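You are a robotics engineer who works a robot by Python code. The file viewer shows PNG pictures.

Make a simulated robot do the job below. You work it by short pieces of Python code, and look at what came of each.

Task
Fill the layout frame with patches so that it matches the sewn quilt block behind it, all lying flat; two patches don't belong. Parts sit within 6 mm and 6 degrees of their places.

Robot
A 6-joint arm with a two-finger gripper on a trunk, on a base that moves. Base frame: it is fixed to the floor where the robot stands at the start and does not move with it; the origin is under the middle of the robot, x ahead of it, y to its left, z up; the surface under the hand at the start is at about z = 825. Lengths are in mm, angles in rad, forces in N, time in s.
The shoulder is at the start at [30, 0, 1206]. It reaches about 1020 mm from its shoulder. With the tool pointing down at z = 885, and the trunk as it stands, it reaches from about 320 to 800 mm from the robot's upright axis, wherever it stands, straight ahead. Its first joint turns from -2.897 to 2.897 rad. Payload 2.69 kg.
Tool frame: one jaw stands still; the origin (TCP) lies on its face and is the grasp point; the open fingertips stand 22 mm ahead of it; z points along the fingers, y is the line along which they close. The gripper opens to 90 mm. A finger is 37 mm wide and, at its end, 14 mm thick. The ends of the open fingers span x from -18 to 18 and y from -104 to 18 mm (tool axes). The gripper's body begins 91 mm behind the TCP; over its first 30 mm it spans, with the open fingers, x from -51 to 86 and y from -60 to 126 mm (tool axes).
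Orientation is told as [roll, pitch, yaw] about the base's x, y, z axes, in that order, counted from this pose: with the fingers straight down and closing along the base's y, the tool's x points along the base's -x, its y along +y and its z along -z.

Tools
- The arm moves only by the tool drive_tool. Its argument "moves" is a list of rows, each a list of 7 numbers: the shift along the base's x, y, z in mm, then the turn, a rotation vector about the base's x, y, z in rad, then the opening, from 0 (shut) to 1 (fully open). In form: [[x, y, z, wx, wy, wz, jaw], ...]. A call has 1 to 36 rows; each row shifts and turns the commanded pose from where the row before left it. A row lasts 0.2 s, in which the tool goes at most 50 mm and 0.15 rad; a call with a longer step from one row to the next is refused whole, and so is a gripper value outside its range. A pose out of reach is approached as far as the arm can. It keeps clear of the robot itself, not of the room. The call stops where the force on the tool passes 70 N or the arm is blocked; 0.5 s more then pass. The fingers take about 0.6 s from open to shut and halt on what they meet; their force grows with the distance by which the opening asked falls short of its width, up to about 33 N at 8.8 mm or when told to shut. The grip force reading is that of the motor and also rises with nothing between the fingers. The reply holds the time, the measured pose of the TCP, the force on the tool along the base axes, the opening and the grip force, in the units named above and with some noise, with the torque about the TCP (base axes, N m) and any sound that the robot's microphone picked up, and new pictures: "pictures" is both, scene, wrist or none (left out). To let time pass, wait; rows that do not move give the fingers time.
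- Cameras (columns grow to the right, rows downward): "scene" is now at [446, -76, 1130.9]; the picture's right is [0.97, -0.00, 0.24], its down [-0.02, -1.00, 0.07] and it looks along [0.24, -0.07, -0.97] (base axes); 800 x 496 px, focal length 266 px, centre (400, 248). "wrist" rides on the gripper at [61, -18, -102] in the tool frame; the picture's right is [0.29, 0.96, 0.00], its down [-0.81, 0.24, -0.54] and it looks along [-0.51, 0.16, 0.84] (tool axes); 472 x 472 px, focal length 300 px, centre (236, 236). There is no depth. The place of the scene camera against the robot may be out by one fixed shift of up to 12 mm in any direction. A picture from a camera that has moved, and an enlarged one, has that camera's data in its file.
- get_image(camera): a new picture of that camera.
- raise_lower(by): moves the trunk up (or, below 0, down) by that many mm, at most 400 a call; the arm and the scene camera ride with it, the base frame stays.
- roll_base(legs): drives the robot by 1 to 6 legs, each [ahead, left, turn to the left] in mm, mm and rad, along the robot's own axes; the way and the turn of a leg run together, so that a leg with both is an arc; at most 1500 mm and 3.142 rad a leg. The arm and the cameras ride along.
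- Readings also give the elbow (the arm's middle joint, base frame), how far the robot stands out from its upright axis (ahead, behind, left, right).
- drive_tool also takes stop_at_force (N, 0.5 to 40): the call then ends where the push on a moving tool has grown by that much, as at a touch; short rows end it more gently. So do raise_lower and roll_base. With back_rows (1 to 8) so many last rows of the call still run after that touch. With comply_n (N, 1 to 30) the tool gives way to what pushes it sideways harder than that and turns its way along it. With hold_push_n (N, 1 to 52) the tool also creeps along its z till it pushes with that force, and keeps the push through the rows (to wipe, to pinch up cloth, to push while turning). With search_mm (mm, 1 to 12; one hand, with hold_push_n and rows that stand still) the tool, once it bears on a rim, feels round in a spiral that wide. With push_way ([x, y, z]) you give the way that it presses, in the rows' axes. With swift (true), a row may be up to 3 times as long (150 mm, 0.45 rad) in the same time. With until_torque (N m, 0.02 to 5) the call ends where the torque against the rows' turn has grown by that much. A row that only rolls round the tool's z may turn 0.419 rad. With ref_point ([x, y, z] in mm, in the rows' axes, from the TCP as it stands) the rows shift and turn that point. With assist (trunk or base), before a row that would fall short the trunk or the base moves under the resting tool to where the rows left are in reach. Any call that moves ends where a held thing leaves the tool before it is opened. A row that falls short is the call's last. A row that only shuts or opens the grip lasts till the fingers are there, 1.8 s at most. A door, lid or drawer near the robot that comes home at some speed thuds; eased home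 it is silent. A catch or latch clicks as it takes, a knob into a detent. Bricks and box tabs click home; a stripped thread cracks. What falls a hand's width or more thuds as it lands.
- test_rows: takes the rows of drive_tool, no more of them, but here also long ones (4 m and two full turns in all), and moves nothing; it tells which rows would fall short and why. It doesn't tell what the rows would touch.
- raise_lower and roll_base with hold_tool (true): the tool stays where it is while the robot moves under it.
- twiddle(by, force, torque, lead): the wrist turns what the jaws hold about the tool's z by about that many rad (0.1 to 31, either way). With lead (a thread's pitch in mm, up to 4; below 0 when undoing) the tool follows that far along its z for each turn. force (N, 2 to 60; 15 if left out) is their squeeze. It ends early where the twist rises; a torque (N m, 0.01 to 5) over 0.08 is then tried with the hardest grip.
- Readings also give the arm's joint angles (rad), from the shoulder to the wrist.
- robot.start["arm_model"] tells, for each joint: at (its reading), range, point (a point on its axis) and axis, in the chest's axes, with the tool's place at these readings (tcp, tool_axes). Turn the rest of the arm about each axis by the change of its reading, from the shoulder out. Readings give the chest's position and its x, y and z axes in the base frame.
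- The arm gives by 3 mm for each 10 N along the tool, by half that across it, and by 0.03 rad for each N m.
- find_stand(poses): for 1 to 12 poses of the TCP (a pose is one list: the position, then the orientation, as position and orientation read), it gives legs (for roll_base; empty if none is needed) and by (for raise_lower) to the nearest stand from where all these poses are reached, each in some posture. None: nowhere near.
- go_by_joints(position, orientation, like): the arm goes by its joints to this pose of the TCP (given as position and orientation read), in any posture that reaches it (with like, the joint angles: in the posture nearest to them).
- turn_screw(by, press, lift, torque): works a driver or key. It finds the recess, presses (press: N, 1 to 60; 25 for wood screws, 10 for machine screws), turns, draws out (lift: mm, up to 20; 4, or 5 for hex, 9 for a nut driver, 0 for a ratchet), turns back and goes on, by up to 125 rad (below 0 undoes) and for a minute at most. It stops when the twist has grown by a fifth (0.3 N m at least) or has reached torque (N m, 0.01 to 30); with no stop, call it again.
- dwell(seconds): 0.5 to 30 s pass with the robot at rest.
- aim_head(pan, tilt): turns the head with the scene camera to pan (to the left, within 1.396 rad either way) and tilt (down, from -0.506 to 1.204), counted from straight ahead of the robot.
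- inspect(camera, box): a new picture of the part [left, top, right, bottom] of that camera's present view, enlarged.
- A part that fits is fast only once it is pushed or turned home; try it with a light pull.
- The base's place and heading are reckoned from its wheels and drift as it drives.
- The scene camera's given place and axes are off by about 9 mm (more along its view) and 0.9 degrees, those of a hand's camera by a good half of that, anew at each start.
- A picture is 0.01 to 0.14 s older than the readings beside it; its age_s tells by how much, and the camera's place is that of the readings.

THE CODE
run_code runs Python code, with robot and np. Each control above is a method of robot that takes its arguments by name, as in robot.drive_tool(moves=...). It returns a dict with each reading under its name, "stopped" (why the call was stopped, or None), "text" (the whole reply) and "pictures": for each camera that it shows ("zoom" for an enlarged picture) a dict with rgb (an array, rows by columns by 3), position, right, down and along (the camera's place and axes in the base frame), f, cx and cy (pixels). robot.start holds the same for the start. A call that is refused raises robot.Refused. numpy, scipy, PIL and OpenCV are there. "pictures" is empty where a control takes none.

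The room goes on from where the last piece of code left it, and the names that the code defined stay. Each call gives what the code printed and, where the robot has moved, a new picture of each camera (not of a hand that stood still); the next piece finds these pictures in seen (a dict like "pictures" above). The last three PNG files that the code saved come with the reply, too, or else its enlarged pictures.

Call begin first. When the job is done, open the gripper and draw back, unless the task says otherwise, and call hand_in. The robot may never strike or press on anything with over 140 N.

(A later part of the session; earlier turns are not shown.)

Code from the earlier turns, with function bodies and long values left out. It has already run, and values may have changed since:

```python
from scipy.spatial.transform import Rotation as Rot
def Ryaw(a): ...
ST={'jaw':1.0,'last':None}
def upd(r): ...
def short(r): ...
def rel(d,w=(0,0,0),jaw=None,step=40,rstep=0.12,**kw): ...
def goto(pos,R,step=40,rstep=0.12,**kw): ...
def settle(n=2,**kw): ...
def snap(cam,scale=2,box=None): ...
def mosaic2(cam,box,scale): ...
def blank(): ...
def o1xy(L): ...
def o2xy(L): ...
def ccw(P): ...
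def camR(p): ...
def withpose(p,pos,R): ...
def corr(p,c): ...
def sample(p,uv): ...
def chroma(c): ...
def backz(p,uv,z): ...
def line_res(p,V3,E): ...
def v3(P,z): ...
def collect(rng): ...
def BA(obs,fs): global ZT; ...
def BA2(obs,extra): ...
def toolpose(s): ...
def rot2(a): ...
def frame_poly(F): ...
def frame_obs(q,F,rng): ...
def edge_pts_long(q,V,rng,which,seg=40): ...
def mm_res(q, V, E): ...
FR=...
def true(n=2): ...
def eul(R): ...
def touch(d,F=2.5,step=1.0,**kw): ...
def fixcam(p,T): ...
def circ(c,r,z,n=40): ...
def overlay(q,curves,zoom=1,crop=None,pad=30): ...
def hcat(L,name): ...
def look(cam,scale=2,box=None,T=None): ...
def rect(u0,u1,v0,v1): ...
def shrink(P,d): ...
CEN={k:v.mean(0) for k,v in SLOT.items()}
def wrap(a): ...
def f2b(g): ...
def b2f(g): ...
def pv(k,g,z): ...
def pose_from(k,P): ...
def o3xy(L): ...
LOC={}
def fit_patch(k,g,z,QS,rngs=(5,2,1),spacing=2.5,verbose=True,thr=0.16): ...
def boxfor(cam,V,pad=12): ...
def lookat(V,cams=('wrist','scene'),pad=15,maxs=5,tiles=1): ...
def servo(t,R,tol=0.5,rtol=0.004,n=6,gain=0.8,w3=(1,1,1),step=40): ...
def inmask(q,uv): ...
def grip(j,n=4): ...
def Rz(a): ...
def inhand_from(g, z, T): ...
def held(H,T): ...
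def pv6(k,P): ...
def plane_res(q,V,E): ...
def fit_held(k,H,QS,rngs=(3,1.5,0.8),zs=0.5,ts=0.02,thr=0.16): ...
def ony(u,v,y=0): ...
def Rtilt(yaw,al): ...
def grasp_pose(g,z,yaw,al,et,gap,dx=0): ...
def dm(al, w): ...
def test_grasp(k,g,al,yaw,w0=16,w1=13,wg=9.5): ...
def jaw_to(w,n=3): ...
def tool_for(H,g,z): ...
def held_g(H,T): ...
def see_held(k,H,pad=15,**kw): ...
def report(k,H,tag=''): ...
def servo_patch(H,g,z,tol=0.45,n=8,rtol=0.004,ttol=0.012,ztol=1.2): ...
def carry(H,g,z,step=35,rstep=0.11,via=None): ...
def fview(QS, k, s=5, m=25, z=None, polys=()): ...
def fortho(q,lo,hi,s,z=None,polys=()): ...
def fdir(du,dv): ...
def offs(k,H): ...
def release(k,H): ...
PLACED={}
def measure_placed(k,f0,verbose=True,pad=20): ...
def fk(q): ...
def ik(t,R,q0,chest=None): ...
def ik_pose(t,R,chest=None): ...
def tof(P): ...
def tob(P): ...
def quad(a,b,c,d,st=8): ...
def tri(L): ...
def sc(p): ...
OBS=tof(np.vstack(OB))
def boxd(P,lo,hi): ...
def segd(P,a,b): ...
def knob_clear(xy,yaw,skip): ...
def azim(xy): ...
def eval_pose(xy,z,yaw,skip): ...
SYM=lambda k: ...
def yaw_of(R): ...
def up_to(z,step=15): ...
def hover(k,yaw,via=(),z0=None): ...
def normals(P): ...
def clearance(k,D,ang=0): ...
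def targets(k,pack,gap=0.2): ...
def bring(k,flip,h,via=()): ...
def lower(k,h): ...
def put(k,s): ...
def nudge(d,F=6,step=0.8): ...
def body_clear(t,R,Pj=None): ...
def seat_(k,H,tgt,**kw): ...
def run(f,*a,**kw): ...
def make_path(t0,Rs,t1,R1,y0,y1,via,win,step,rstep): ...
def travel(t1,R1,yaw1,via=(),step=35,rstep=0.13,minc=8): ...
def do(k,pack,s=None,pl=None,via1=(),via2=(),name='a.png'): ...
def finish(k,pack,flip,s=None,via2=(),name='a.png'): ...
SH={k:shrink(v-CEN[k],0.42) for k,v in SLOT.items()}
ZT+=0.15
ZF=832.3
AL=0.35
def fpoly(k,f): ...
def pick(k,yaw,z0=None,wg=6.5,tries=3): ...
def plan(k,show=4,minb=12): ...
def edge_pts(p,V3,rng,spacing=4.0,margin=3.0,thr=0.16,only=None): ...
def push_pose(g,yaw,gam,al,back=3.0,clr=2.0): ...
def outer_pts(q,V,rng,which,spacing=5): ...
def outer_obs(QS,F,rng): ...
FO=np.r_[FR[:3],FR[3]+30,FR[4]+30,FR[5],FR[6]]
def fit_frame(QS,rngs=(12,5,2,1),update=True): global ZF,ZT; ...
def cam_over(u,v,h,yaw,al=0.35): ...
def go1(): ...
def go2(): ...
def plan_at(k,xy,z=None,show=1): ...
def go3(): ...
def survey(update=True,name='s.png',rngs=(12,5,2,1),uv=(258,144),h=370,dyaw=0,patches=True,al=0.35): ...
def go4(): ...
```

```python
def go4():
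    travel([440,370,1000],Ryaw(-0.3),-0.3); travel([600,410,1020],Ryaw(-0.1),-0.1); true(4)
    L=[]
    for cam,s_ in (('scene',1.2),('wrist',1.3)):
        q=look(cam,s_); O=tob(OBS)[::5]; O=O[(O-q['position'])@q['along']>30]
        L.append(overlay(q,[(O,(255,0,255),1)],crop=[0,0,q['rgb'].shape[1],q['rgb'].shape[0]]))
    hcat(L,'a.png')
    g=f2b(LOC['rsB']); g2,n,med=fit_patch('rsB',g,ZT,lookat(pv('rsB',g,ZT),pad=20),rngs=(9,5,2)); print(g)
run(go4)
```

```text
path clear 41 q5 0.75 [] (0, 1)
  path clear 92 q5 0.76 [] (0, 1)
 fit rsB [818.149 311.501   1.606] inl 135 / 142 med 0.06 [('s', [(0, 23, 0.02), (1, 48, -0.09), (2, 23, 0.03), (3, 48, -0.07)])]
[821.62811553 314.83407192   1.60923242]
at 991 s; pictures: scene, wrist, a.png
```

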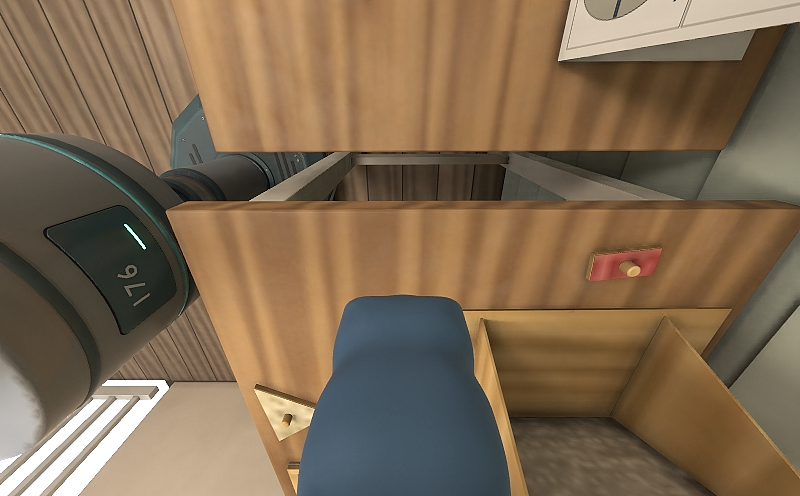

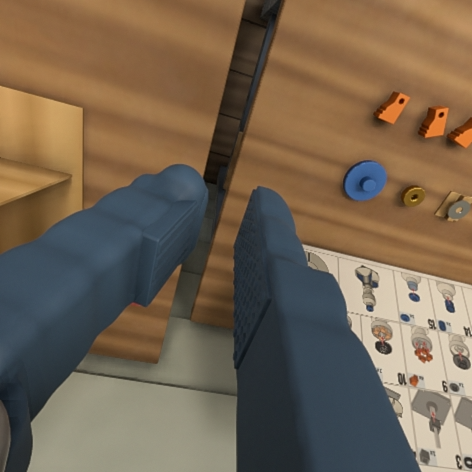

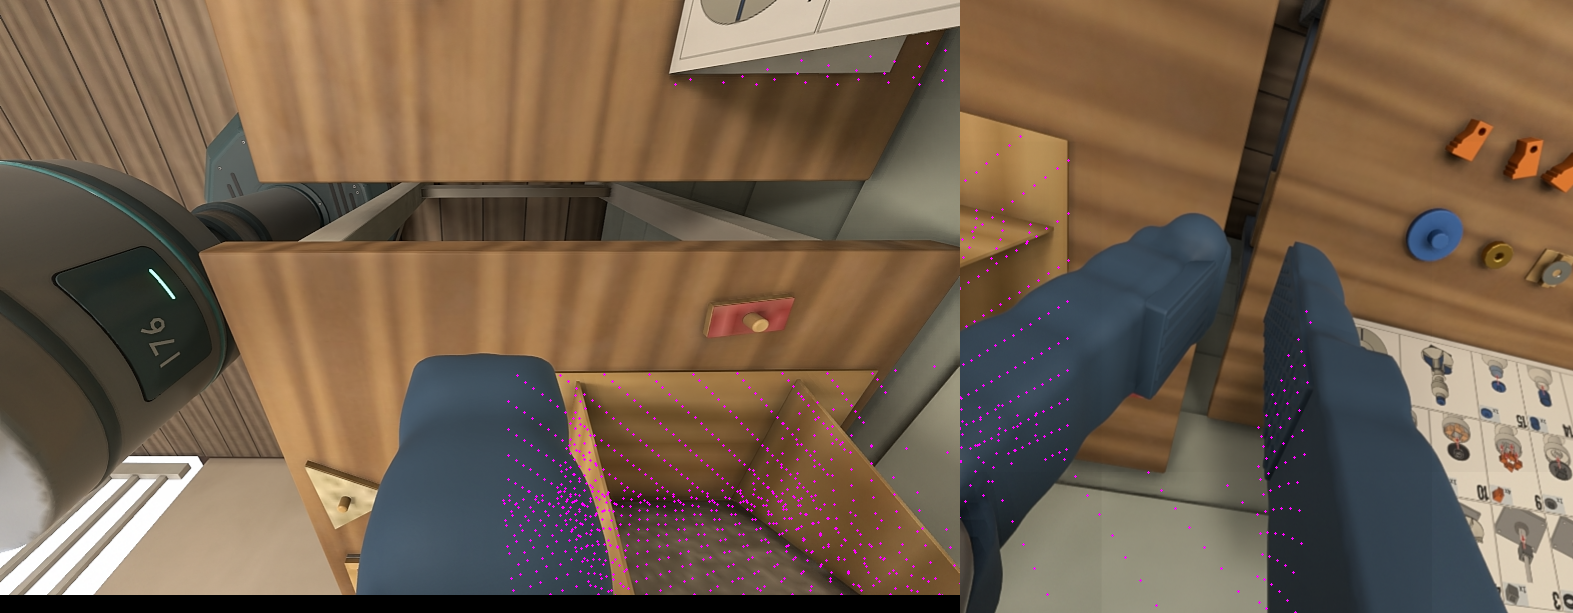

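```python
LOC['rsB']=b2f([818.149,311.501,1.606]); pl=plan('rsB',2); ST['pl']=pl
def go5():
    yp,yq,flip=pl
    travel([700,385,970],Rtilt(yp,AL),yp)
    hover('rsB',yp); pick('rsB',yp); up_to(902,step=12)
    t,R=true(); travel([690,375,950],R,yp); t,R=true(); travel([480,360,965],Rz(0.9)@R,yp+0.9); print(short(ST['last'])); blank()
run(go5)
```

```text
plan rsB score 67.0 pick yaw -1.73 place yaw 1.28 flip 0 knobs 297 14 body 28 308 q5 0.45 1.45 elbow 1.47 0.75 ext 16
 plan rsB score 66.6 pick yaw -1.86 place yaw 1.15 flip 0 knobs 301 12 body 31 308 q5 0.47 1.50 elbow 1.46 0.69 ext 16
  path clear 61 q5 0.48 [] (0, 1)
  path clear 31 q5 0.48 [] (0, 1)
 fit rsB [818.115 311.759   1.606] inl 115 / 125 med 0.07 [('w', [(0, 14, 0.03), (1, 48, 0.07), (2, 6, 0.2), (3, 16, 0.02)]), ('s', [(0, 23, -0.01), (1, 7, -0.26), (3, 11, 0.06)])]
  low [-0.18 -0.77  4.07] grasp [ 0.41 -0.96  0.35] Fz 0.1 shut [ 0.7  -1.01  0.21] 10.8 15.3 Fz -0.4
 held rsB d [ 0.27 -0.23 -0.79] [-0.0312 -0.0357  0.0163] intool [-0.91 -9.56 19.99] normal [0.0257 0.3081] inl 60 / 72 [('w', [(0, 6, 0.09), (1, 25, 0.0), (3, 7, -0.28)]), ('s', [(0, 23, 0.0), (1, 3, -0.11), (3, 8, 0.02)])]
  lifted 10.8 15.3 depth 21.98 dtilt -0.038
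  path clear 31 q5 0.41 [] (0, 1)
  path clear 73 q5 0.30 [] (0, 1)
t=1023.6 pos=[481.1, 357.5, 967.5] ori=[0.354, 0.002, -0.828] F=[0.1, 0.4, 0.2] grip=10.8/15.4N stopped=None
at 1024 s; pictures: scene, wrist, x.png
```

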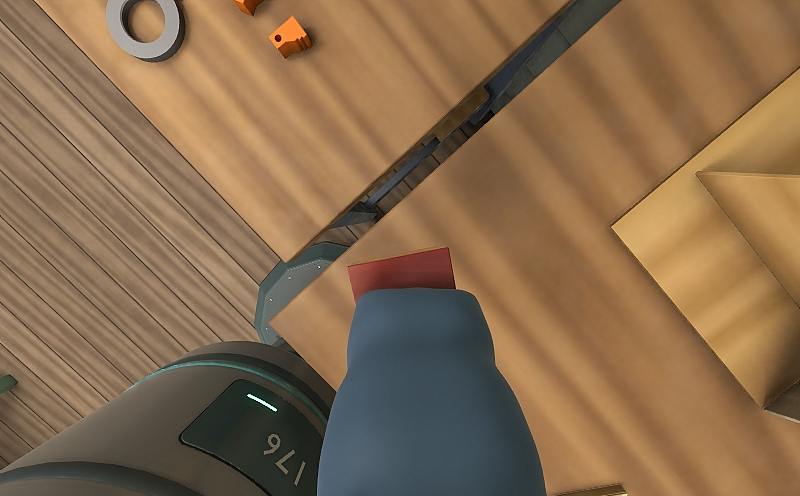

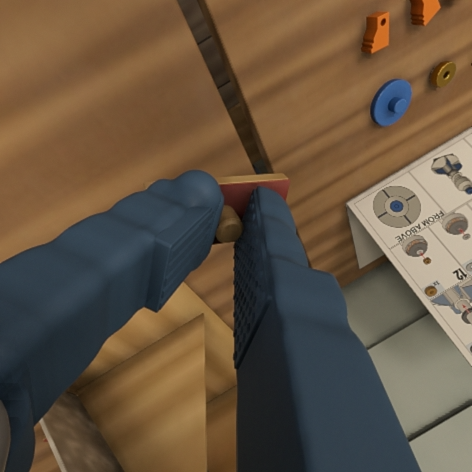

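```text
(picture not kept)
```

```python
k='rsB'; H1=ST['H']; true(3)
Rp=Rot.from_euler('x',AL).as_matrix(); n_=np.array([0,np.sin(0.352),-np.cos(0.352)])
w=np.cross(H1[1][:,2],n_); H0=(np.array([-0.7,-9.45,19.2]),Rot.from_rotvec(w).as_matrix()@H1[1])
QS=lookat(pv6(k,held(H1,ST['T'])),pad=8,maxs=6)
Ha,n=fit_held(k,H0,QS,rngs=(2,1.2,0.8),zs=0.2,ts=0.01); Hb,n=fit_held(k,H1,QS,rngs=(2,1.2,0.8))
hcat([overlay(q,[(pv6(k,held(Ha,ST['T'])),(0,255,0)),(pv6(k,held(Hb,ST['T'])),(0,255,255))]) for q in QS],'a.png')
```

```text
held rsB d [ 0.25 -0.01 -0.79] [ 0.011  -0.0487  0.    ] intool [-0.88 -9.55 20.  ] normal [0.0248 0.3037] inl 72 / 73 [('w', [(0, 6, 0.11), (1, 25, 0.02), (3, 7, -0.01)]), ('s', [(0, 23, -0.04), (1, 4, -0.06), (3, 8, 0.08)])]
 held rsB d [ 0.    0.04 -0.03] [ 0.0047 -0.0035  0.0007] intool [-0.89 -9.55 20.02] normal [0.0246 0.3026] inl 71 / 72 [('w', [(0, 6, 0.1), (1, 25, 0.02), (3, 7, -0.01)]), ('s', [(0, 23, -0.03), (1, 3, -0.08), (3, 8, 0.08)])]
at 1024 s; pictures: scene, wrist, a.png
```

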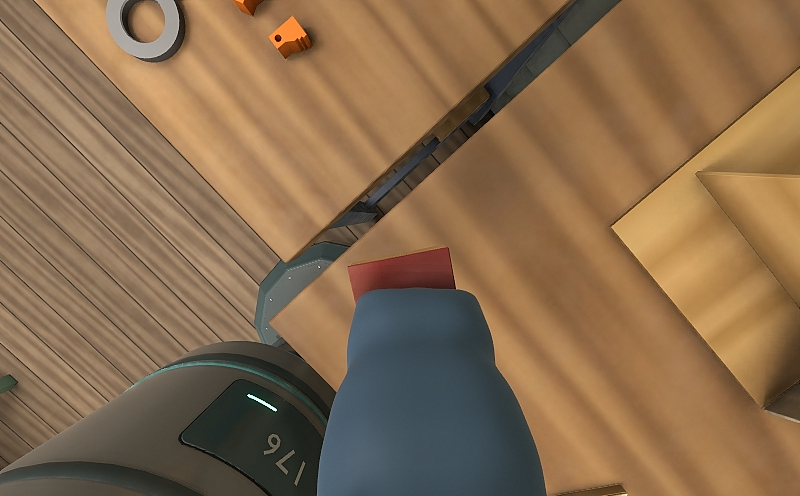

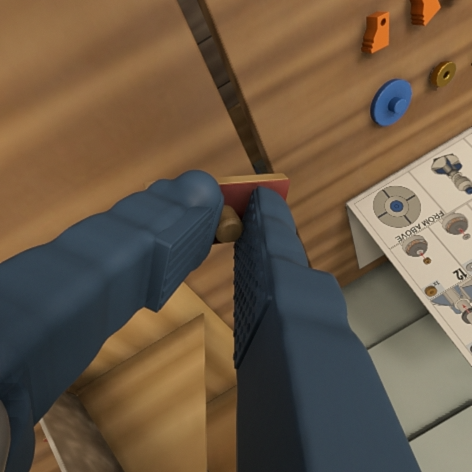

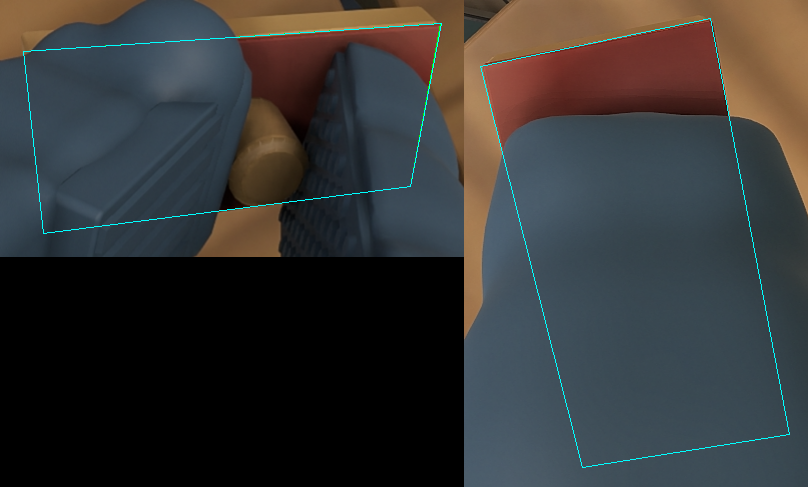

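```python
ST['H']=Hb
def go6():
    t,R=true(); y=yaw_of(R); travel([450,60,930],Rz(0.3-y)@R,0.3)
    finish('rsB',(1,-1),pl[2],(1.6,-1.1))
run(go6)
```

```text
path clear 70 q5 0.43 [] (0, 1)
 targets rsB hover [-0.15  0.3 ] clear 1.81 seat [ 1.45 -1.3 ]
  path clear 131 q5 1.02 [] (0, 1)
 held rsB d [-0.03  0.04  0.08] [-0.0022 -0.0001 -0.0108] intool [-0.91 -9.49 19.96] normal [0.0225 0.3034] inl 67 / 69 [('w', [(0, 5, -0.05), (1, 23, -0.04), (3, 7, 0.0)]), ('s', [(0, 23, 0.01), (1, 3, -0.14), (3, 8, -0.05)])]
 hover(1) off nominal u,v: 0.14 0.02 ang -0.0078 dz 12.20 tilt [0.0022 0.0015] F [0.1, -0.1, 0.3] grip 10.8 15.6
 before entry [ 0.143  0.031 -0.008] dz 8.51 clear 1.28
 down off nominal u,v: -0.16 -0.05 ang -0.0075 dz 0.28 tilt [0.0027 0.0015] F [0.8, 0.9, 1.1] grip 10.8 15.8
 held rsB d [-0.22 -0.01  0.43] [-0.0222 -0.0026 -0.0016] intool [-0.83 -9.16 19.61] normal [0.0021 0.3122] inl 64 / 66 [('w', [(0, 4, 0.05), (1, 20, -0.0), (3, 7, 0.01)]), ('s', [(0, 23, -0.02), (1, 4, -0.02), (3, 8, -0.0)])]
 seated off nominal u,v: 1.73 -1.25 ang -0.0081 dz 1.56 tilt [-0.0014  0.0227] F [1.3, 1.8, -0.9] grip 10.8 15.2
 opened t=1048.9 pos=[420.0, -291.7, 854.7] ori=[0.311, 0.023, 1.266] F=[0.8, -0.1, 0.4] grip=13.0/0.1N stopped=None
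 fit rsB [ 423.574 -291.474   -1.666] inl 133 / 133 med 0.04 [('w', [(0, 14, 0.18), (1, 48, -0.03), (2, 6, 0.11), (3, 17, -0.01)]), ('s', [(0, 23, -0.03), (1, 10, 0.09), (3, 15, -0.03)])]
 PLACED rsB off 1.46 -1.13 ang 0.0023 133 0.04
at 1052 s; pictures: scene, wrist, a.png
```

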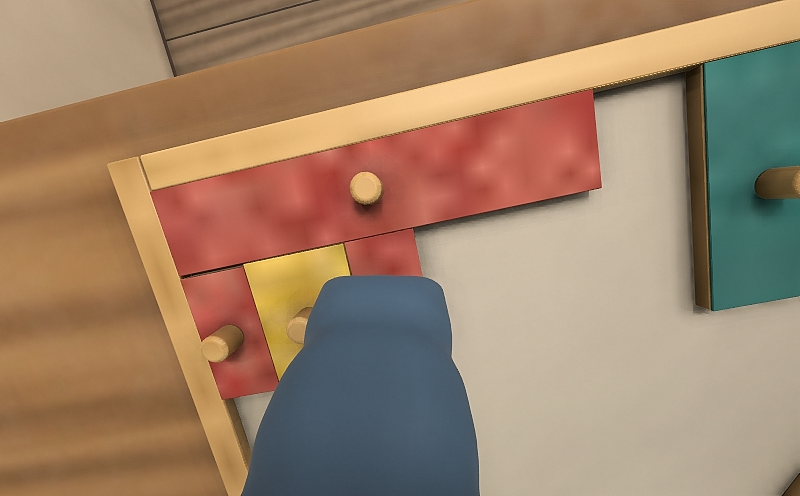

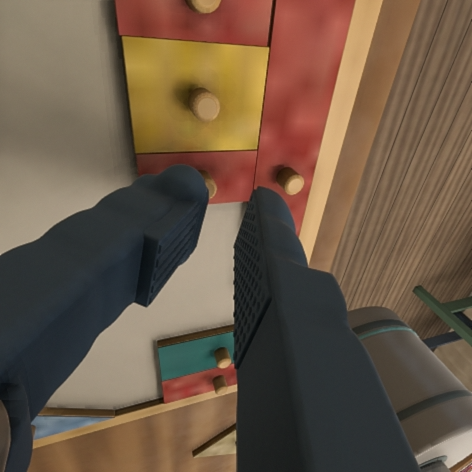

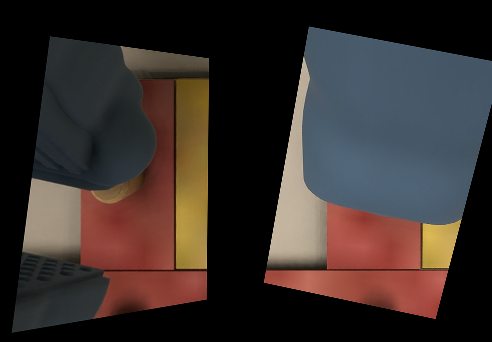

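```python
rest=['yB','rsC','rmB','ts','rlA','bB','brB','btB','green','tt']
import io,contextlib
for xy in ((50,-230),(40,-290),(20,-350)):
    print(xy)
    for k in rest:
        b=io.StringIO()
        with contextlib.redirect_stdout(b): plan_at(k,xy)
        print('  ',b.getvalue().split('plan')[1].strip())
blank()
```

```text
(50, -230)
   yB score 88.1 pick yaw 1.95 place yaw 1.62 flip 1 knobs 62 14 body 94 287 q5 1.39 0.76 elbow 0.73 2.20 ext 24
   rsC score 87.0 pick yaw 1.25 place yaw 2.74 flip 0 knobs 103 28 body 40 246 q5 1.40 0.62 elbow 0.89 2.30 ext 33
   rmB score 74.3 pick yaw -1.51 place yaw 1.67 flip 1 knobs 93 17 body 23 222 q5 0.62 0.74 elbow 1.23 2.22 ext 20
   ts score 90.1 pick yaw -0.96 place yaw 0.70 flip 1 knobs 94 34 body 292 199 q5 0.75 0.73 elbow 1.72 2.08 ext 28
   rlA score 90.1 pick yaw -1.04 place yaw 0.58 flip 1 knobs 58 17 body 98 299 q5 0.77 0.76 elbow 1.36 2.10 ext 25
   bB score 83.7 pick yaw -0.21 place yaw -0.49 flip 1 knobs 125 29 body 27 222 q5 1.11 0.56 elbow 0.72 1.92 ext 25
   brB score 85.3 pick yaw -1.99 place yaw 2.67 flip 0 knobs 31 13 body 182 171 q5 0.62 0.87 elbow 1.23 1.72 ext 25
   btB score 89.9 pick yaw -1.83 place yaw 0.05 flip 0 knobs 63 31 body 278 210 q5 0.58 0.81 elbow 1.47 1.87 ext 41
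   green score 91.6 pick yaw -0.10 place yaw -0.25 flip 0 knobs 112 69 body 106 281 q5 0.99 0.58 elbow 1.26 2.09 ext 48
   tt score 91.7 pick yaw 0.62 place yaw 0.55 flip 0 knobs 127 26 body 111 180 q5 0.56 0.77 elbow 2.11 1.95 ext 40
(40, -290)
   yB score 89.7 pick yaw 1.64 place yaw 1.31 flip 1 knobs 74 14 body 106 314 q5 1.45 0.76 elbow 0.79 2.17 ext 24
   rsC score 85.9 pick yaw 0.93 place yaw 2.42 flip 0 knobs 105 38 body 36 242 q5 1.36 0.74 elbow 0.81 2.17 ext 27
   rmB score 74.6 pick yaw -1.30 place yaw 1.88 flip 1 knobs 92 15 body 18 214 q5 0.64 0.78 elbow 1.25 2.15 ext 21
   ts score 90.1 pick yaw -1.00 place yaw 0.66 flip 1 knobs 95 34 body 293 198 q5 0.63 0.72 elbow 1.88 2.04 ext 27
   rlA score 90.1 pick yaw -0.95 place yaw 0.66 flip 1 knobs 56 15 body 97 301 q5 0.73 0.75 elbow 1.45 2.10 ext 27
   bB score 79.3 pick yaw -0.27 place yaw -0.55 flip 1 knobs 126 28 body 22 219 q5 1.14 0.49 elbow 0.57 1.93 ext 26
   brB score 85.6 pick yaw -1.93 place yaw 2.73 flip 0 knobs 31 14 body 186 177 q5 0.53 0.89 elbow 1.41 1.70 ext 25
   btB score 89.9 pick yaw -1.63 place yaw 0.25 flip 0 knobs 65 30 body 284 198 q5 0.56 0.82 elbow 1.61 1.87 ext 62
   green score 91.6 pick yaw -0.01 place yaw -0.16 flip 0 knobs 115 67 body 99 275 q5 1.01 0.57 elbow 1.23 2.07 ext 48
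   tt score 91.7 pick yaw 0.56 place yaw 0.49 flip 0 knobs 126 25 body 117 178 q5 0.57 0.75 elbow 1.98 1.91 ext 38
(20, -350)
   yB score 90.0 pick yaw 1.59 place yaw 1.26 flip 1 knobs 76 14 body 106 317 q5 1.43 0.79 elbow 0.87 2.10 ext 24
   rsC score 83.5 pick yaw -1.37 place yaw 0.12 flip 0 knobs 105 27 body 33 268 q5 0.57 0.48 elbow 1.27 2.29 ext 32
   rmB score 74.1 pick yaw -1.48 place yaw 1.70 flip 1 knobs 93 17 body 21 221 q5 0.57 0.84 elbow 1.27 2.03 ext 20
   ts score 90.1 pick yaw -0.89 place yaw 0.76 flip 1 knobs 91 34 body 291 200 q5 0.60 0.78 elbow 1.97 1.90 ext 30
   rlA score 90.1 pick yaw -0.99 place yaw 0.62 flip 1 knobs 57 16 body 98 300 q5 0.65 0.74 elbow 1.51 2.06 ext 26
   bB none
   brB score 85.3 pick yaw 1.16 place yaw 2.68 flip 1 knobs 10 14 body 150 173 q5 1.58 0.98 elbow 0.61 1.58 ext 25
   btB score 89.9 pick yaw -1.41 place yaw 0.46 flip 0 knobs 63 27 body 291 193 q5 0.57 0.87 elbow 1.70 1.80 ext 39
   green score 91.6 pick yaw 0.07 place yaw -0.08 flip 0 knobs 119 65 body 92 271 q5 1.06 0.59 elbow 1.11 2.00 ext 48
   tt score 91.7 pick yaw 0.47 place yaw 0.40 flip 0 knobs 126 23 body 124 176 q5 0.59 0.74 elbow 1.82 1.82 ext 36
at 1052 s; pictures: x.png
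```

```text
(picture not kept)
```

```python
def go7():
    up_to(900); travel([450,20,1020],Ryaw(-0.1),-0.1)
    r=upd(robot.roll_base(legs=[[-35,-560,0]])); print(short(r),r['robot x, y, heading'],r['stands out'])
    survey(update=True)
run(go7)
```

```text
path clear 121 q5 0.90 [] (0, 1)
t=1061.1 pos=[417.1, -531.1, 1021.0] ori=[-0.003, 0.001, -0.098] F=[0.3, -0.3, 0.5] grip=16.8/0.0N stopped=None [41.0, -223.8, 0.013] [433.0, 270.0, 270.0, 375.0]
  path clear 359 q5 0.90 [] (0, 1)
 frame [ 4.996636e+02 -2.231944e+02 -8.620000e-02 -7.820000e-02] change [-3.0609 10.2414  0.0112] n 194 med 0.03 [('s', [(0, 63, 0.0), (1, 65, 0.0), (3, 65, -0.01)])]
rmA -0.87 -0.83 0.000 (80); teal -1.08 -0.84 0.001 (134); rlB 0.48 -1.01 -0.001 (133); rsA 0.39 0.06 0.001 (122); yA 1.19 -0.96 0.000 (144); bA -0.81 0.53 -0.000 (95); brA -0.62 0.32 -0.017 (101); bs -0.13 0.50 0.001 (137); btA -0.98 1.05 0.001 (85); rsB 1.30 -1.23 0.000 (142)
at 1066 s; pictures: scene, wrist, s.png
```

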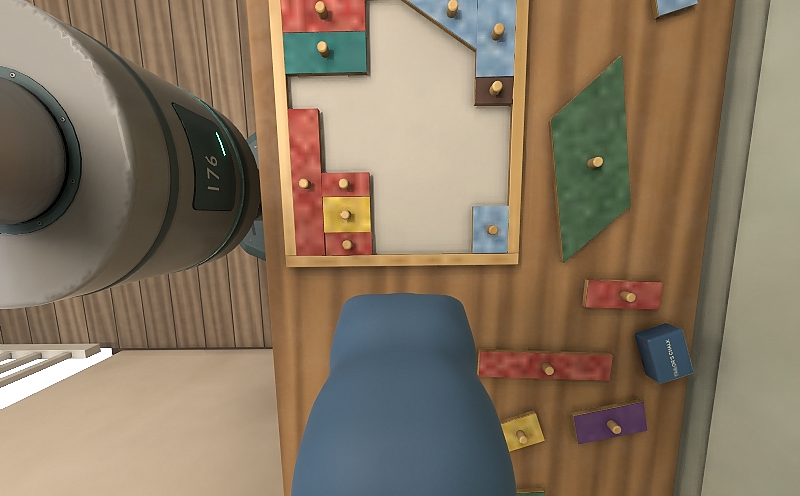

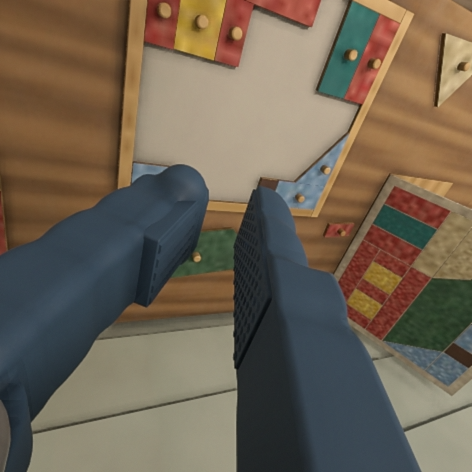

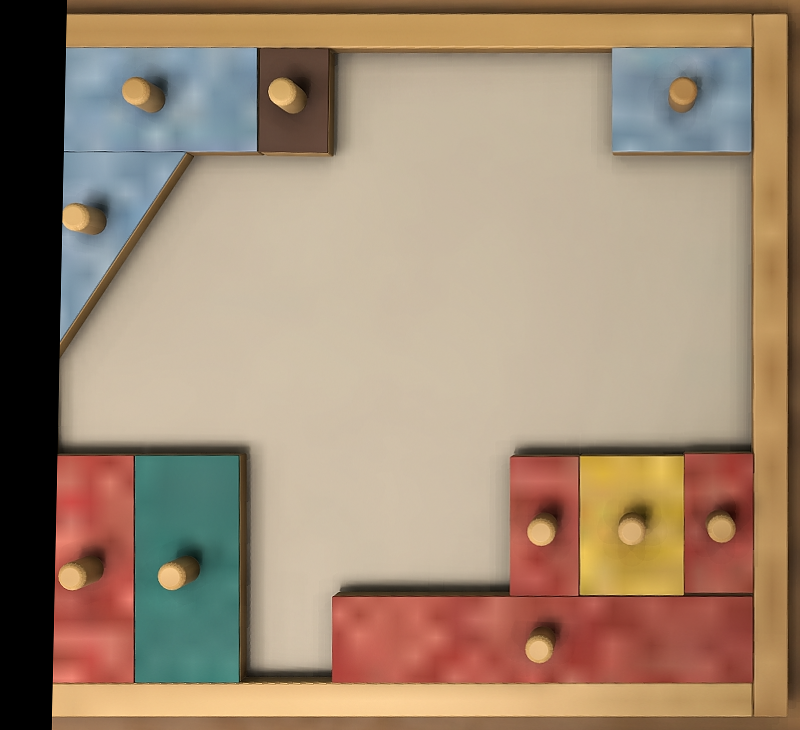

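```python
run(do,'yB',(1,-1),(1.85,-1.25))
```

```text
plan yB score 87.4 pick yaw -1.44 place yaw 1.37 flip 0 knobs 76 14 body 151 309 q5 0.71 0.77 elbow 1.29 2.18 ext 24
  path clear 154 q5 0.79 [] (0, 1)
 fit yB [ 636.458 -672.399    1.825] inl 125 / 130 med 0.06 [('w', [(0, 16, 0.04), (1, 41, -0.06), (2, 13, -0.0), (3, 12, -0.07)]), ('s', [(0, 31, -0.02), (1, 7, 0.07), (3, 10, -0.03)])]
  low [ 0.64 -0.52  3.05] grasp [ 0.36 -0.08  0.06] Fz 1.3 shut [ 0.27 -0.65 -0.09] 10.9 15.7 Fz 1.7
 held yB d [-0.15 -0.12  0.3 ] [ 0.0114  0.0085 -0.0051] intool [-0.4  -9.44 18.57] normal [-0.0107  0.3484] inl 91 / 98 [('w', [(0, 9, -0.05), (1, 36, -0.05), (2, 2, -0.08), (3, 8, 0.03)]), ('s', [(0, 28, 0.0), (1, 9, 0.03), (3, 6, -0.07)])]
  lifted 10.9 15.4 depth 20.69 dtilt 0.006
 targets yB hover [0.05 0.25] clear 1.82 seat [ 1.65 -1.35]
  path clear 154 q5 0.79 [] (0, 1)
 held yB d [-0.74 -0.03 -0.27] [ 0.006  -0.0043  0.0002] intool [-0.22 -8.85 19.07] normal [-0.004   0.3512] inl 91 / 104 [('w', [(0, 10, -0.4), (1, 39, -0.02), (2, 2, 0.82), (3, 8, 0.03)]), ('s', [(0, 31, 0.02), (1, 7, 0.02), (3, 7, -0.09)])]
 hover(2) off nominal u,v: 0.28 -0.03 ang -0.0016 dz 11.85 tilt [-0.0001  0.0009] F [-0.2, 0.3, -0.6] grip 10.9 15.4
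 before entry [ 0.296 -0.23  -0.002] dz 8.85 clear 1.33
 down off nominal u,v: 0.24 -0.74 ang -0.0016 dz 0.95 tilt [-0.0001  0.0009] F [0.3, -0.1, -0.7] grip 10.9 15.2
 held yB d [ 0.54 -0.15 -0.01] [0.0053 0.0059 0.0001] intool [-0.18 -9.38 18.88] normal [1.000e-04 3.448e-01] inl 102 / 103 [('w', [(0, 10, 0.04), (1, 40, 0.01), (2, 2, 0.34), (3, 7, -0.0)]), ('s', [(0, 31, -0.01), (1, 6, -0.1), (3, 7, -0.02)])]
 seated off nominal u,v: 2.17 -0.43 ang -0.0015 dz 1.14 tilt [ 0.0058 -0.0045] F [-0.2, -0.7, 0.4] grip 10.9 15.5
 opened t=1113.7 pos=[425.0, -241.4, 854.3] ori=[0.36, -0.002, 1.371] F=[0.7, 0.1, 0.2] grip=12.4/0.1N stopped=None
 fit yB [ 426.277 -242.935   -1.656] inl 142 / 142 med 0.08 [('w', [(0, 24, 0.2), (1, 41, -0.02), (2, 14, -0.12), (3, 13, 0.03)]), ('s', [(0, 31, -0.08), (1, 8, 0.15), (3, 11, -0.14)])]
 PLACED yB off 1.99 0.59 ang 0.0006 142 0.08
at 1117 s; pictures: scene, wrist, a.png
```

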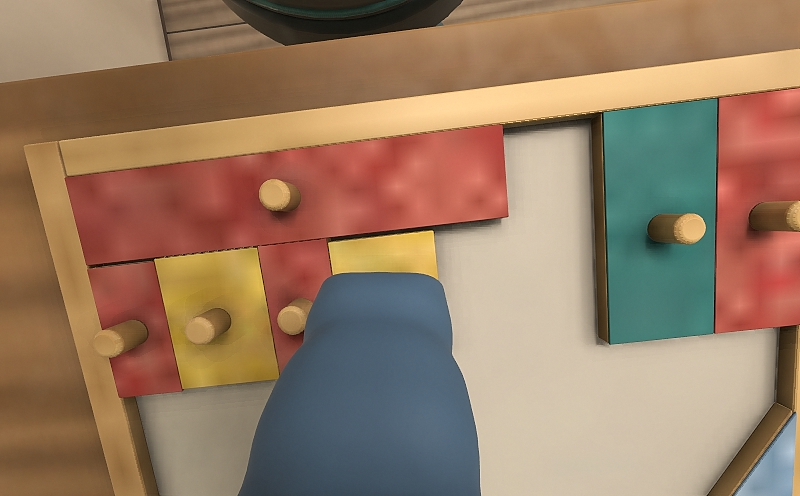

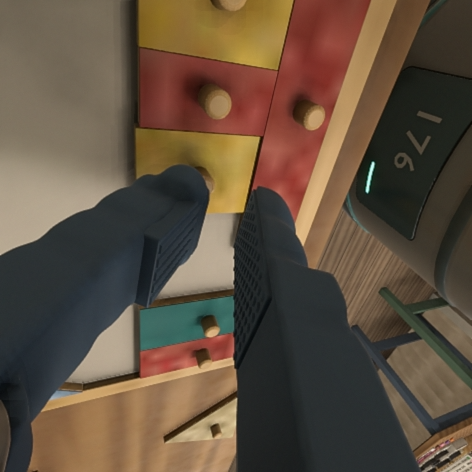

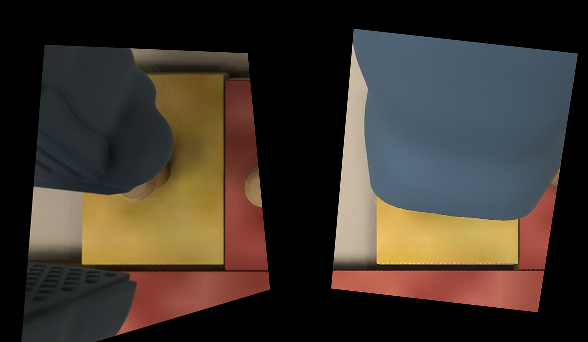

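```python
def see_held(k,H,pad=15,**kw):
    QS=lookat(pv6(k,held(H,ST['T'])),pad=pad); ST['QS']=QS
    if 'rngs' in kw:
        H2,n=fit_held(k,H,QS,**kw)
    else:
        H2,n=fit_held(k,H,QS,rngs=(0.9,0.6),zs=0.25,ts=0.012)
        if n<0.75*ST.get('nH',0):
            H3,n3=fit_held(k,H,QS,rngs=(2.4,1.2,0.7))
            if n3>n: H2,n=H3,n3
    if 'rngs' in kw: ST['nH']=n
    if n<25: raise RuntimeError('poor in-hand fit')
    return H2
def lower(k,h,tries=3):
    H=ST['H']
    for attempt in range(tries):
        o,dz=offs(k,H); best=clearance(k,h[None])[0]
        r=nudge([0,0,8.8-dz],F=3.5,step=1.0); true(); o,dz=offs(k,H)
        for i in range(10):
            if clearance(k,o[None,:2],o[2])[0]>min(1.0,best-0.45) and dz>7.2: break
            g=f2b([*(CEN[k]+h),0]); rel(fdir(*(h-o[:2]))*0.7+[0,0,0.5*(8.8-dz)],[0,0,-0.7*o[2]*(abs(o[2])*np.abs(SH[k]).max()>0.3)]); true(); o,dz=offs(k,H)
        print(' before entry',np.round(o,3),'dz %.2f clear %.2f'%(dz,clearance(k,o[None,:2],o[2])[0]))
        r=touch([0,0,1.2-dz],F=3,step=0.8); true(); o,dz=offs(k,H); report(k,H,' down')
        if dz<3.0: return
        H=see_held(k,H,rngs=(2.4,1.2,0.7)); ST['H']=H; report(k,H,' caught')
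        if attempt==tries-1 or ST['last']['grasp_force']<6: break
        rel([0,0,11-dz],step=2); true()
        g,z,_=held_g(H,ST['T']); gt=f2b([*(CEN[k]+h),0]); gt[2]=g[2]+wrap(2*(gt[2]-g[2]))/2
        servo_patch(H,gt,ZF+11.5,tol=0.4,rtol=min(0.008,0.25/np.abs(SH[k]).max()),ttol=min(0.015,0.8/np.abs(SH[k]).max()))
    raise RuntimeError('did not go in: '+short(ST['last']))
run(do,'rmB',(-1,-1),(-1.2,-0.75))
```

```text
plan rmB score 74.3 pick yaw -1.50 place yaw 1.68 flip 1 knobs 93 17 body 23 222 q5 0.63 0.75 elbow 1.20 2.21 ext 20
  path clear 21 q5 0.71 [] (0, 1)
 fit rmB [ 790.344 -471.359   -1.701] inl 131 / 150 med 0.08 [('w', [(0, 20, 0.55), (1, 14, -0.01), (2, 6, -0.05), (3, 53, 0.01)]), ('s', [(1, 16, -0.04), (2, 20, 0.06), (3, 21, -0.05)])]
  low [-0.01  0.13  4.22] grasp [0.19 0.22 0.19] Fz 1.7 shut [ 0.21 -0.08 -0.01] 10.7 15.6 Fz 2.0
 held rmB d [-0.04 -0.1  -0.16] [-0.0099 -0.0016  0.0057] intool [-0.38 -9.39 19.17] normal [0.0135 0.335 ] inl 120 / 126 [('w', [(0, 16, 0.04), (1, 6, 0.02), (2, 10, 0.01), (3, 44, 0.01)]), ('s', [(1, 13, -0.04), (2, 20, 0.02), (3, 17, -0.05)])]
  lifted 10.7 14.9 depth 21.21 dtilt -0.001
 targets rmB hover [-0.3  0.5] clear 1.34 seat [-1.4 -0.6]
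  path clear 18 q5 0.72 [] (0, 1)
 held rmB d [0.08 0.01 0.02] [-0.0121 -0.0028 -0.0037] intool [-0.38 -9.46 19.13] normal [0.0011 0.3365] inl 126 / 126 [('w', [(0, 16, 0.0), (1, 6, 0.11), (2, 9, 0.01), (3, 44, -0.01)]), ('s', [(1, 14, -0.1), (2, 20, -0.0), (3, 17, -0.0)])]
 hover(6) off nominal u,v: 0.02 0.47 ang 0.0002 dz 11.58 tilt [0.0051 0.0112] F [0.1, 0.2, -0.3] grip 10.7 15.0
 before entry [-0.561  1.331  0.   ] dz 9.28 clear 1.10
 down off nominal u,v: -0.76 1.31 ang 0.0002 dz 1.78 tilt [0.005  0.0112] F [0.0, -0.5, -0.6] grip 10.7 15.0
 held rmB d [ 0.07 -0.05  0.06] [ 0.0014 -0.0042 -0.0002] intool [-0.32 -9.49 19.05] normal [0.002  0.3405] inl 125 / 126 [('w', [(0, 16, -0.03), (1, 6, 0.09), (2, 9, 0.04), (3, 44, 0.01)]), ('s', [(1, 14, -0.07), (2, 20, -0.08), (3, 17, -0.06)])]
 seated off nominal u,v: -1.09 -0.75 ang -0.0006 dz 1.30 tilt [-0.0004  0.01  ] F [1.7, 0.0, -0.2] grip 10.7 15.0
 opened t=1171.2 pos=[409.3, -162.5, 853.3] ori=[0.351, 0.012, 1.687] F=[-0.3, 0.2, 0.5] grip=13.2/0.1N stopped=None
 fit rmB [ 411.853 -162.068    1.487] inl 131 / 150 med 0.05 [('w', [(0, 20, -0.29), (1, 15, 0.04), (2, 5, 0.61), (3, 53, 0.01)]), ('s', [(1, 16, -0.03), (2, 20, -0.05), (3, 21, -0.01)])]
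 PLACED rmB off -1.34 -0.75 ang 0.0023 131 0.05
at 1174 s; pictures: scene, wrist, a.png
```

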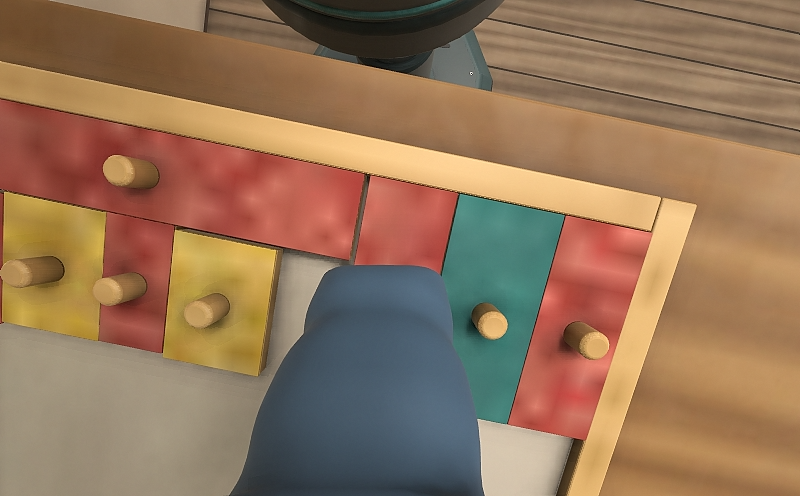

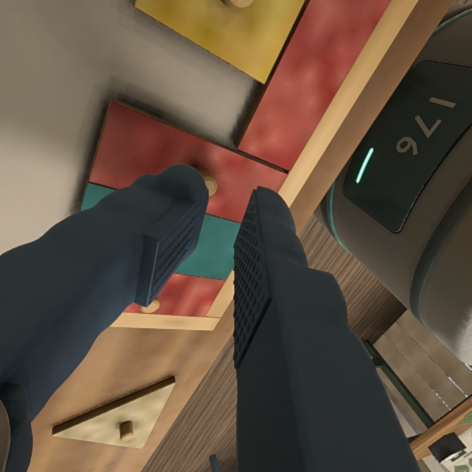

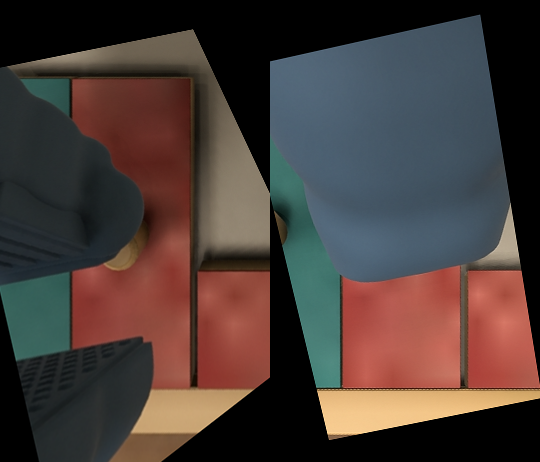

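```python
run(do,'rsC',(0,-1),(0.6,-1.25)) and run(do,'ts',(-1,-1),(-0.75,-1.2),name='b.png')
```

```text
plan rsC score 75.5 pick yaw 1.12 place yaw 2.61 flip 0 knobs 105 7 body 38 248 q5 1.36 0.66 elbow 0.91 2.26 ext 35
  path clear 63 q5 0.86 [] (0, 1)
 fit rsC [710.802  12.14    3.137] inl 129 / 136 med 0.04 [('w', [(0, 15, -0.01), (1, 47, 0.01), (2, 23, -0.22), (3, 10, 0.03)]), ('s', [(0, 22, -0.17), (1, 19, -0.02)])]
  low [0.27 0.38 3.31] grasp [ 0.12 -0.25  0.08] Fz 1.4 shut [ 1.03 -0.24  0.01] 10.7 18.6 Fz 2.1
 held rsC d [-0.41 -0.48  0.03] [ 0.0087 -0.0141  0.0129] intool [-0.33 -9.26 19.03] normal [0.0095 0.3501] inl 81 / 83 [('w', [(0, 10, -0.0), (1, 15, 0.0), (2, 23, 0.01), (3, 4, -0.06)]), ('s', [(0, 23, -0.02), (1, 8, -0.02)])]
  lifted 10.7 18.4 depth 21.07 dtilt 0.008
 targets rsC hover [-0.    0.25] clear 1.81 seat [-0.   -1.35]
  path clear 46 q5 0.77 [] (0, 1)
 held rsC d [0.37 0.27 0.48] [ 0.0005 -0.0081  0.0028] intool [-0.14 -9.49 18.43] normal [0.0029 0.3545] inl 57 / 65 [('w', [(0, 10, -0.02), (1, 15, -0.03), (2, 23, -0.0), (3, 3, -0.08)]), ('s', [(0, 6, -0.03), (1, 8, -0.01)])]
 held rsC d [0.37 0.27 0.49] [ 0.0012 -0.0083  0.0027] intool [-0.14 -9.49 18.43] normal [0.003  0.3552] inl 57 / 65 [('w', [(0, 10, -0.01), (1, 15, -0.03), (2, 23, -0.0), (3, 3, -0.08)]), ('s', [(0, 6, -0.03), (1, 8, -0.01)])]
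 hover(5) off nominal u,v: -0.03 0.36 ang 0.0039 dz 11.64 tilt [-0.0123 -0.0025] F [0.3, 0.0, 0.0] grip 10.7 17.9
 before entry [-0.706  1.196  0.004] dz 9.14 clear 1.23
 down off nominal u,v: -0.93 1.38 ang 0.0039 dz 1.34 tilt [-0.0123 -0.0026] F [0.4, -0.2, -0.5] grip 10.7 18.1
 held rsC d [-0.37 -0.05 -0.61] [0.0006 0.0075 0.0007] intool [-0.44 -9.47 19.08] normal [0.0096 0.3514] inl 60 / 69 [('w', [(0, 11, -0.0), (1, 15, 0.01), (2, 23, 0.01), (3, 3, -0.09)]), ('s', [(0, 10, 0.01), (1, 7, -0.01)])]
 held rsC d [-0.37 -0.06 -0.62] [0.001  0.0075 0.0006] intool [-0.44 -9.47 19.09] normal [0.0098 0.3517] inl 60 / 69 [('w', [(0, 11, -0.0), (1, 15, 0.01), (2, 23, 0.01), (3, 3, -0.09)]), ('s', [(0, 10, 0.0), (1, 7, -0.01)])]
 seated off nominal u,v: 0.50 -1.40 ang 0.0040 dz 0.43 tilt [-0.0055 -0.0029] F [2.1, 0.0, 0.0] grip 10.7 18.4
 opened t=1221.4 pos=[427.0, -203.7, 853.6] ori=[0.357, 0.009, 2.599] F=[0.6, 0.8, 1.8] grip=12.7/0.1N stopped=None
 fit rsC [ 427.951 -201.959   -1.651] inl 98 / 119 med 0.03 [('w', [(0, 11, 0.01), (1, 48, -0.01), (2, 23, 0.01), (3, 14, -0.29)]), ('s', [(0, 7, -0.34), (1, 16, -0.01)])]
 PLACED rsC off 1.02 -1.28 ang 0.0058 98 0.03
 plan ts score 90.1 pick yaw -0.94 place yaw 0.71 flip 1 knobs 93 34 body 292 199 q5 0.76 0.74 elbow 1.70 2.07 ext 28
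  path clear 269 q5 0.76 [] (0, 1)
 fit ts [ 4.53329e+02 -6.52776e+02 -1.82000e-01] inl 156 / 156 med 0.05 [('w', [(0, 30, 0.09), (1, 2, 0.23), (2, 38, 0.09), (3, 17, -0.0)]), ('s', [(0, 12, 0.05), (1, 17, 0.0), (2, 37, -0.02), (3, 3, 0.03)])]
  low [-0.86  0.16  3.18] grasp [-0.45  0.37  0.39] Fz -0.9 shut [0.01 0.08 0.05] 10.9 14.9 Fz 1.2
 held ts d [ 0.18 -0.1  -0.02] [-0.0017  0.001  -0.0128] intool [-0.19 -9.3  19.12] normal [0.0013 0.3406] inl 164 / 166 [('w', [(0, 29, 0.05), (2, 28, 0.08), (3, 19, 0.01)]), ('s', [(0, 17, -0.0), (1, 19, -0.02), (2, 40, -0.03), (3, 14, -0.04)])]
  lifted 10.9 14.5 depth 21.14 dtilt 0.002
 targets ts hover [1.  0.5] clear 1.80 seat [-0.6 -1.1]
  path clear 169 q5 0.78 [] (0, 1)
 held ts d [-0.02  0.18 -0.15] [-0.0065 -0.0037 -0.0015] intool [-0.29 -9.21 19.31] normal [-3.000e-04  3.474e-01] inl 136 / 141 [('w', [(0, 29, -0.01), (2, 28, 0.01), (3, 19, -0.08)]), ('s', [(0, 19, 0.01), (1, 15, -0.03), (2, 26, -0.03), (3, 5, -0.1)])]
 hover(2) off nominal u,v: 0.88 0.18 ang 0.0005 dz 11.88 tilt [0.0033 0.0069] F [0.6, 0.3, -0.7] grip 10.9 14.4
 before entry [1.578 1.344 0.   ] dz 8.18 clear 2.42
 down off nominal u,v: 1.26 0.51 ang 0.0005 dz 1.18 tilt [0.0034 0.007 ] F [0.3, -0.6, -1.3] grip 10.9 14.7
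 held ts d [ 0.   -0.06 -0.01] [ 0.0007 -0.0015  0.    ] intool [-0.25 -9.26 19.31] normal [0.0012 0.3479] inl 148 / 148 [('w', [(0, 29, 0.01), (2, 28, 0.0), (3, 19, -0.1)]), ('s', [(0, 19, 0.0), (1, 19, -0.03), (2, 28, -0.0), (3, 6, -0.08)])]
 seated off nominal u,v: -0.51 -1.40 ang 0.0002 dz 0.99 tilt [0.0013 0.0064] F [0.1, -0.2, 0.1] grip 10.9 14.5
 opened t=1273.2 pos=[484.8, -123.9, 854.6] ori=[0.349, 0.009, 0.745] F=[-0.8, -0.4, 1.0] grip=13.2/0.0N stopped=None
 fit ts [ 487.141 -125.458    1.482] inl 149 / 149 med 0.06 [('w', [(0, 29, 0.12), (1, 3, -0.04), (2, 39, 0.11), (3, 17, -0.06)]), ('s', [(0, 15, -0.0), (1, 17, -0.04), (2, 29, -0.05)])]
 PLACED ts off -0.29 -0.89 ang -0.0022 149 0.06
at 1276 s; pictures: scene, wrist, a.png, b.png
```

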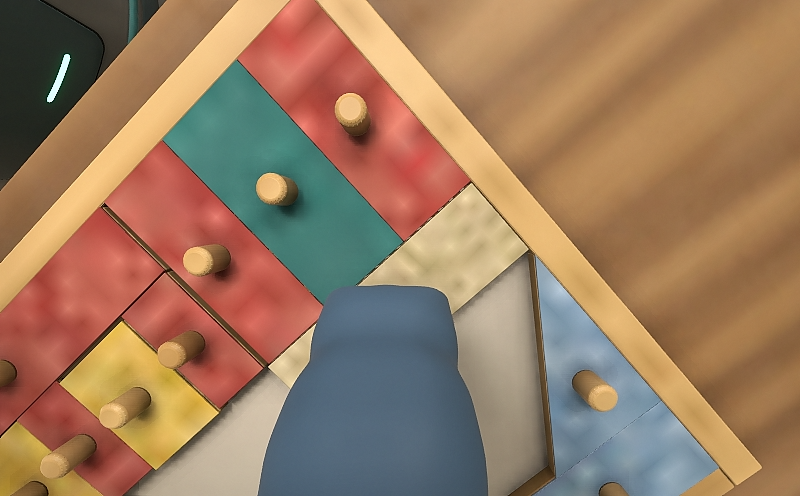

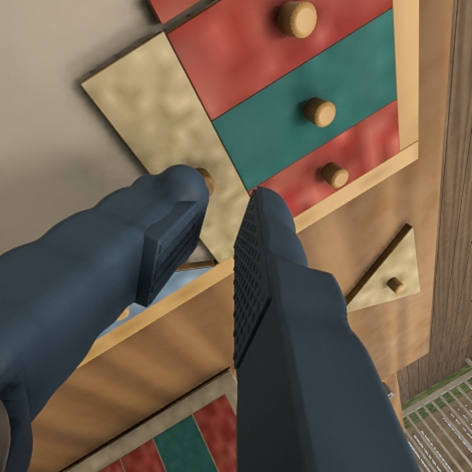

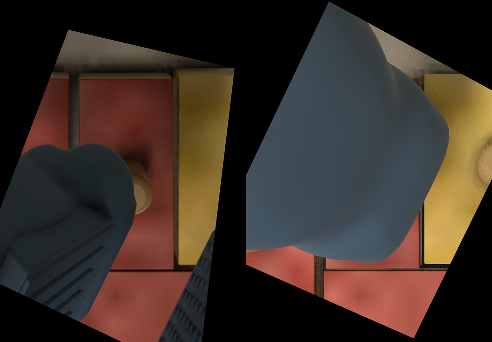

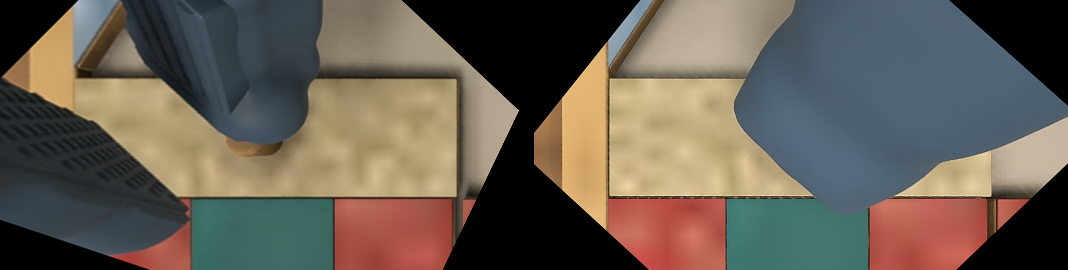

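```python
def slide_to(k,tgt,zt=2.5,stepmm=8,F=4.5,tol=0.5):
    H=ST['H']
    for i in range(25):
        true(); o,dz=offs(k,H); e=np.array(tgt)-o[:2]
        if np.abs(e).max()<tol: break
        d=np.clip(e,-stepmm,stepmm)*np.where(np.abs(e)<2,0.7,1.0)
        r=nudge(fdir(*d)+[0,0,0.6*(zt-dz)],F=F,step=1.5)
        if r['stopped']:
            true(3); print('  slide stop',np.round(offs(k,H)[0],3),ST['last']['ft_force']); return False
    print('  slid',np.round(o,3),round(dz,2),ST['last']['ft_force'],i); return True
def go8():
    k='rlA'; pl=plan(k,1); ST['pl']=pl; hover(k,pl[0]); pick(k,pl[0])
    h=np.array([-2.0,43.0]); print(clearance(k,h[None])); bring(k,pl[2],h)
    H=ST['H']; o,dz=offs(k,H); r=touch([0,0,2.8-dz],F=3,step=1.0); true(); report(k,H,' down')
    if r['stopped']: raise RuntimeError('early touch')
    slide_to(k,(0.5,42),tol=0.55) and slide_to(k,(0.5,30),tol=0.9,stepmm=4) and slide_to(k,(0.4,2.5),tol=0.9)
    ST['H']=see_held(k,H); report(k,ST['H'],' now'); hcat(fview(ST['QS'],k,s=3),'a.png')
run(go8)
```

```text
plan rlA score 90.1 pick yaw -1.03 place yaw 0.59 flip 1 knobs 106 17 body 98 299 q5 0.78 0.77 elbow 1.33 2.08 ext 25
  path clear 109 q5 0.84 [] (0, 1)
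 fit rlA [ 6.77408e+02 -5.67451e+02 -1.27000e-01] inl 164 / 170 med 0.05 [('w', [(0, 34, 0.0), (2, 40, 0.03)]), ('s', [(0, 26, -0.01), (1, 15, -0.04), (2, 44, -0.17), (3, 11, -0.06)])]
  low [-1.75 -0.03  2.21] grasp [-0.56  0.26  0.33] Fz 1.3 shut [-0.32  0.35  0.84] 10.8 16.5 Fz -0.3
 held rlA d [-0.06  0.49  0.53] [-0.0054  0.0064  0.0089] intool [ 0.81 -9.31 19.37] normal [1.00e-04 3.49e-01] inl 179 / 182 [('w', [(0, 31, 0.01), (2, 40, -0.01)]), ('s', [(0, 33, 0.0), (1, 19, 0.02), (2, 59, 0.04)])]
  lifted 10.6 16.4 depth 21.40 dtilt 0.008
[2.85]
  path clear 37 q5 0.86 [] (0, 1)
 held rlA d [ 0.04 -0.29  0.01] [0.0052 0.0035 0.0004] intool [ 0.93 -9.55 19.27] normal [-0.     0.343] inl 165 / 178 [('w', [(0, 31, -0.0), (2, 42, -0.01)]), ('s', [(0, 35, -0.02), (1, 19, -0.0), (2, 51, 0.01)])]
 hover(8) off nominal u,v: -2.34 43.27 ang 0.0056 dz 10.68 tilt [ 0.002  -0.0015] F [0.1, 1.3, -0.2] grip 10.6 16.1
 down off nominal u,v: -1.71 44.24 ang 0.0055 dz 2.99 tilt [ 0.0018 -0.0014] F [-0.5, 0.9, -0.5] grip 10.6 15.9
  slid [2.8700e-01 4.1997e+01 5.0000e-03] 2.39 [-0.8, 0.4, -1.3] 2
  slid [9.910e-01 2.921e+01 5.000e-03] 2.29 [0.4, -0.1, -0.9] 4
  slid [0.063 2.848 0.006] 2.29 [-0.9, 0.4, 0.2] 4
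 held rlA d [-0.11  0.2  -0.02] [ 0.0003 -0.0003  0.001 ] intool [ 0.91 -9.35 19.36] normal [0.0004 0.3429] inl 147 / 176 [('w', [(0, 31, 0.02), (2, 40, -0.05)]), ('s', [(0, 35, 0.0), (1, 19, -0.0), (2, 51, 0.07)])]
 now off nominal u,v: -0.12 2.73 ang 0.0065 dz 2.27 tilt [ 0.0014 -0.0018] F [-0.9, 0.4, 0.2] grip 10.6 16.5
at 1336 s; pictures: scene, wrist, a.png
```

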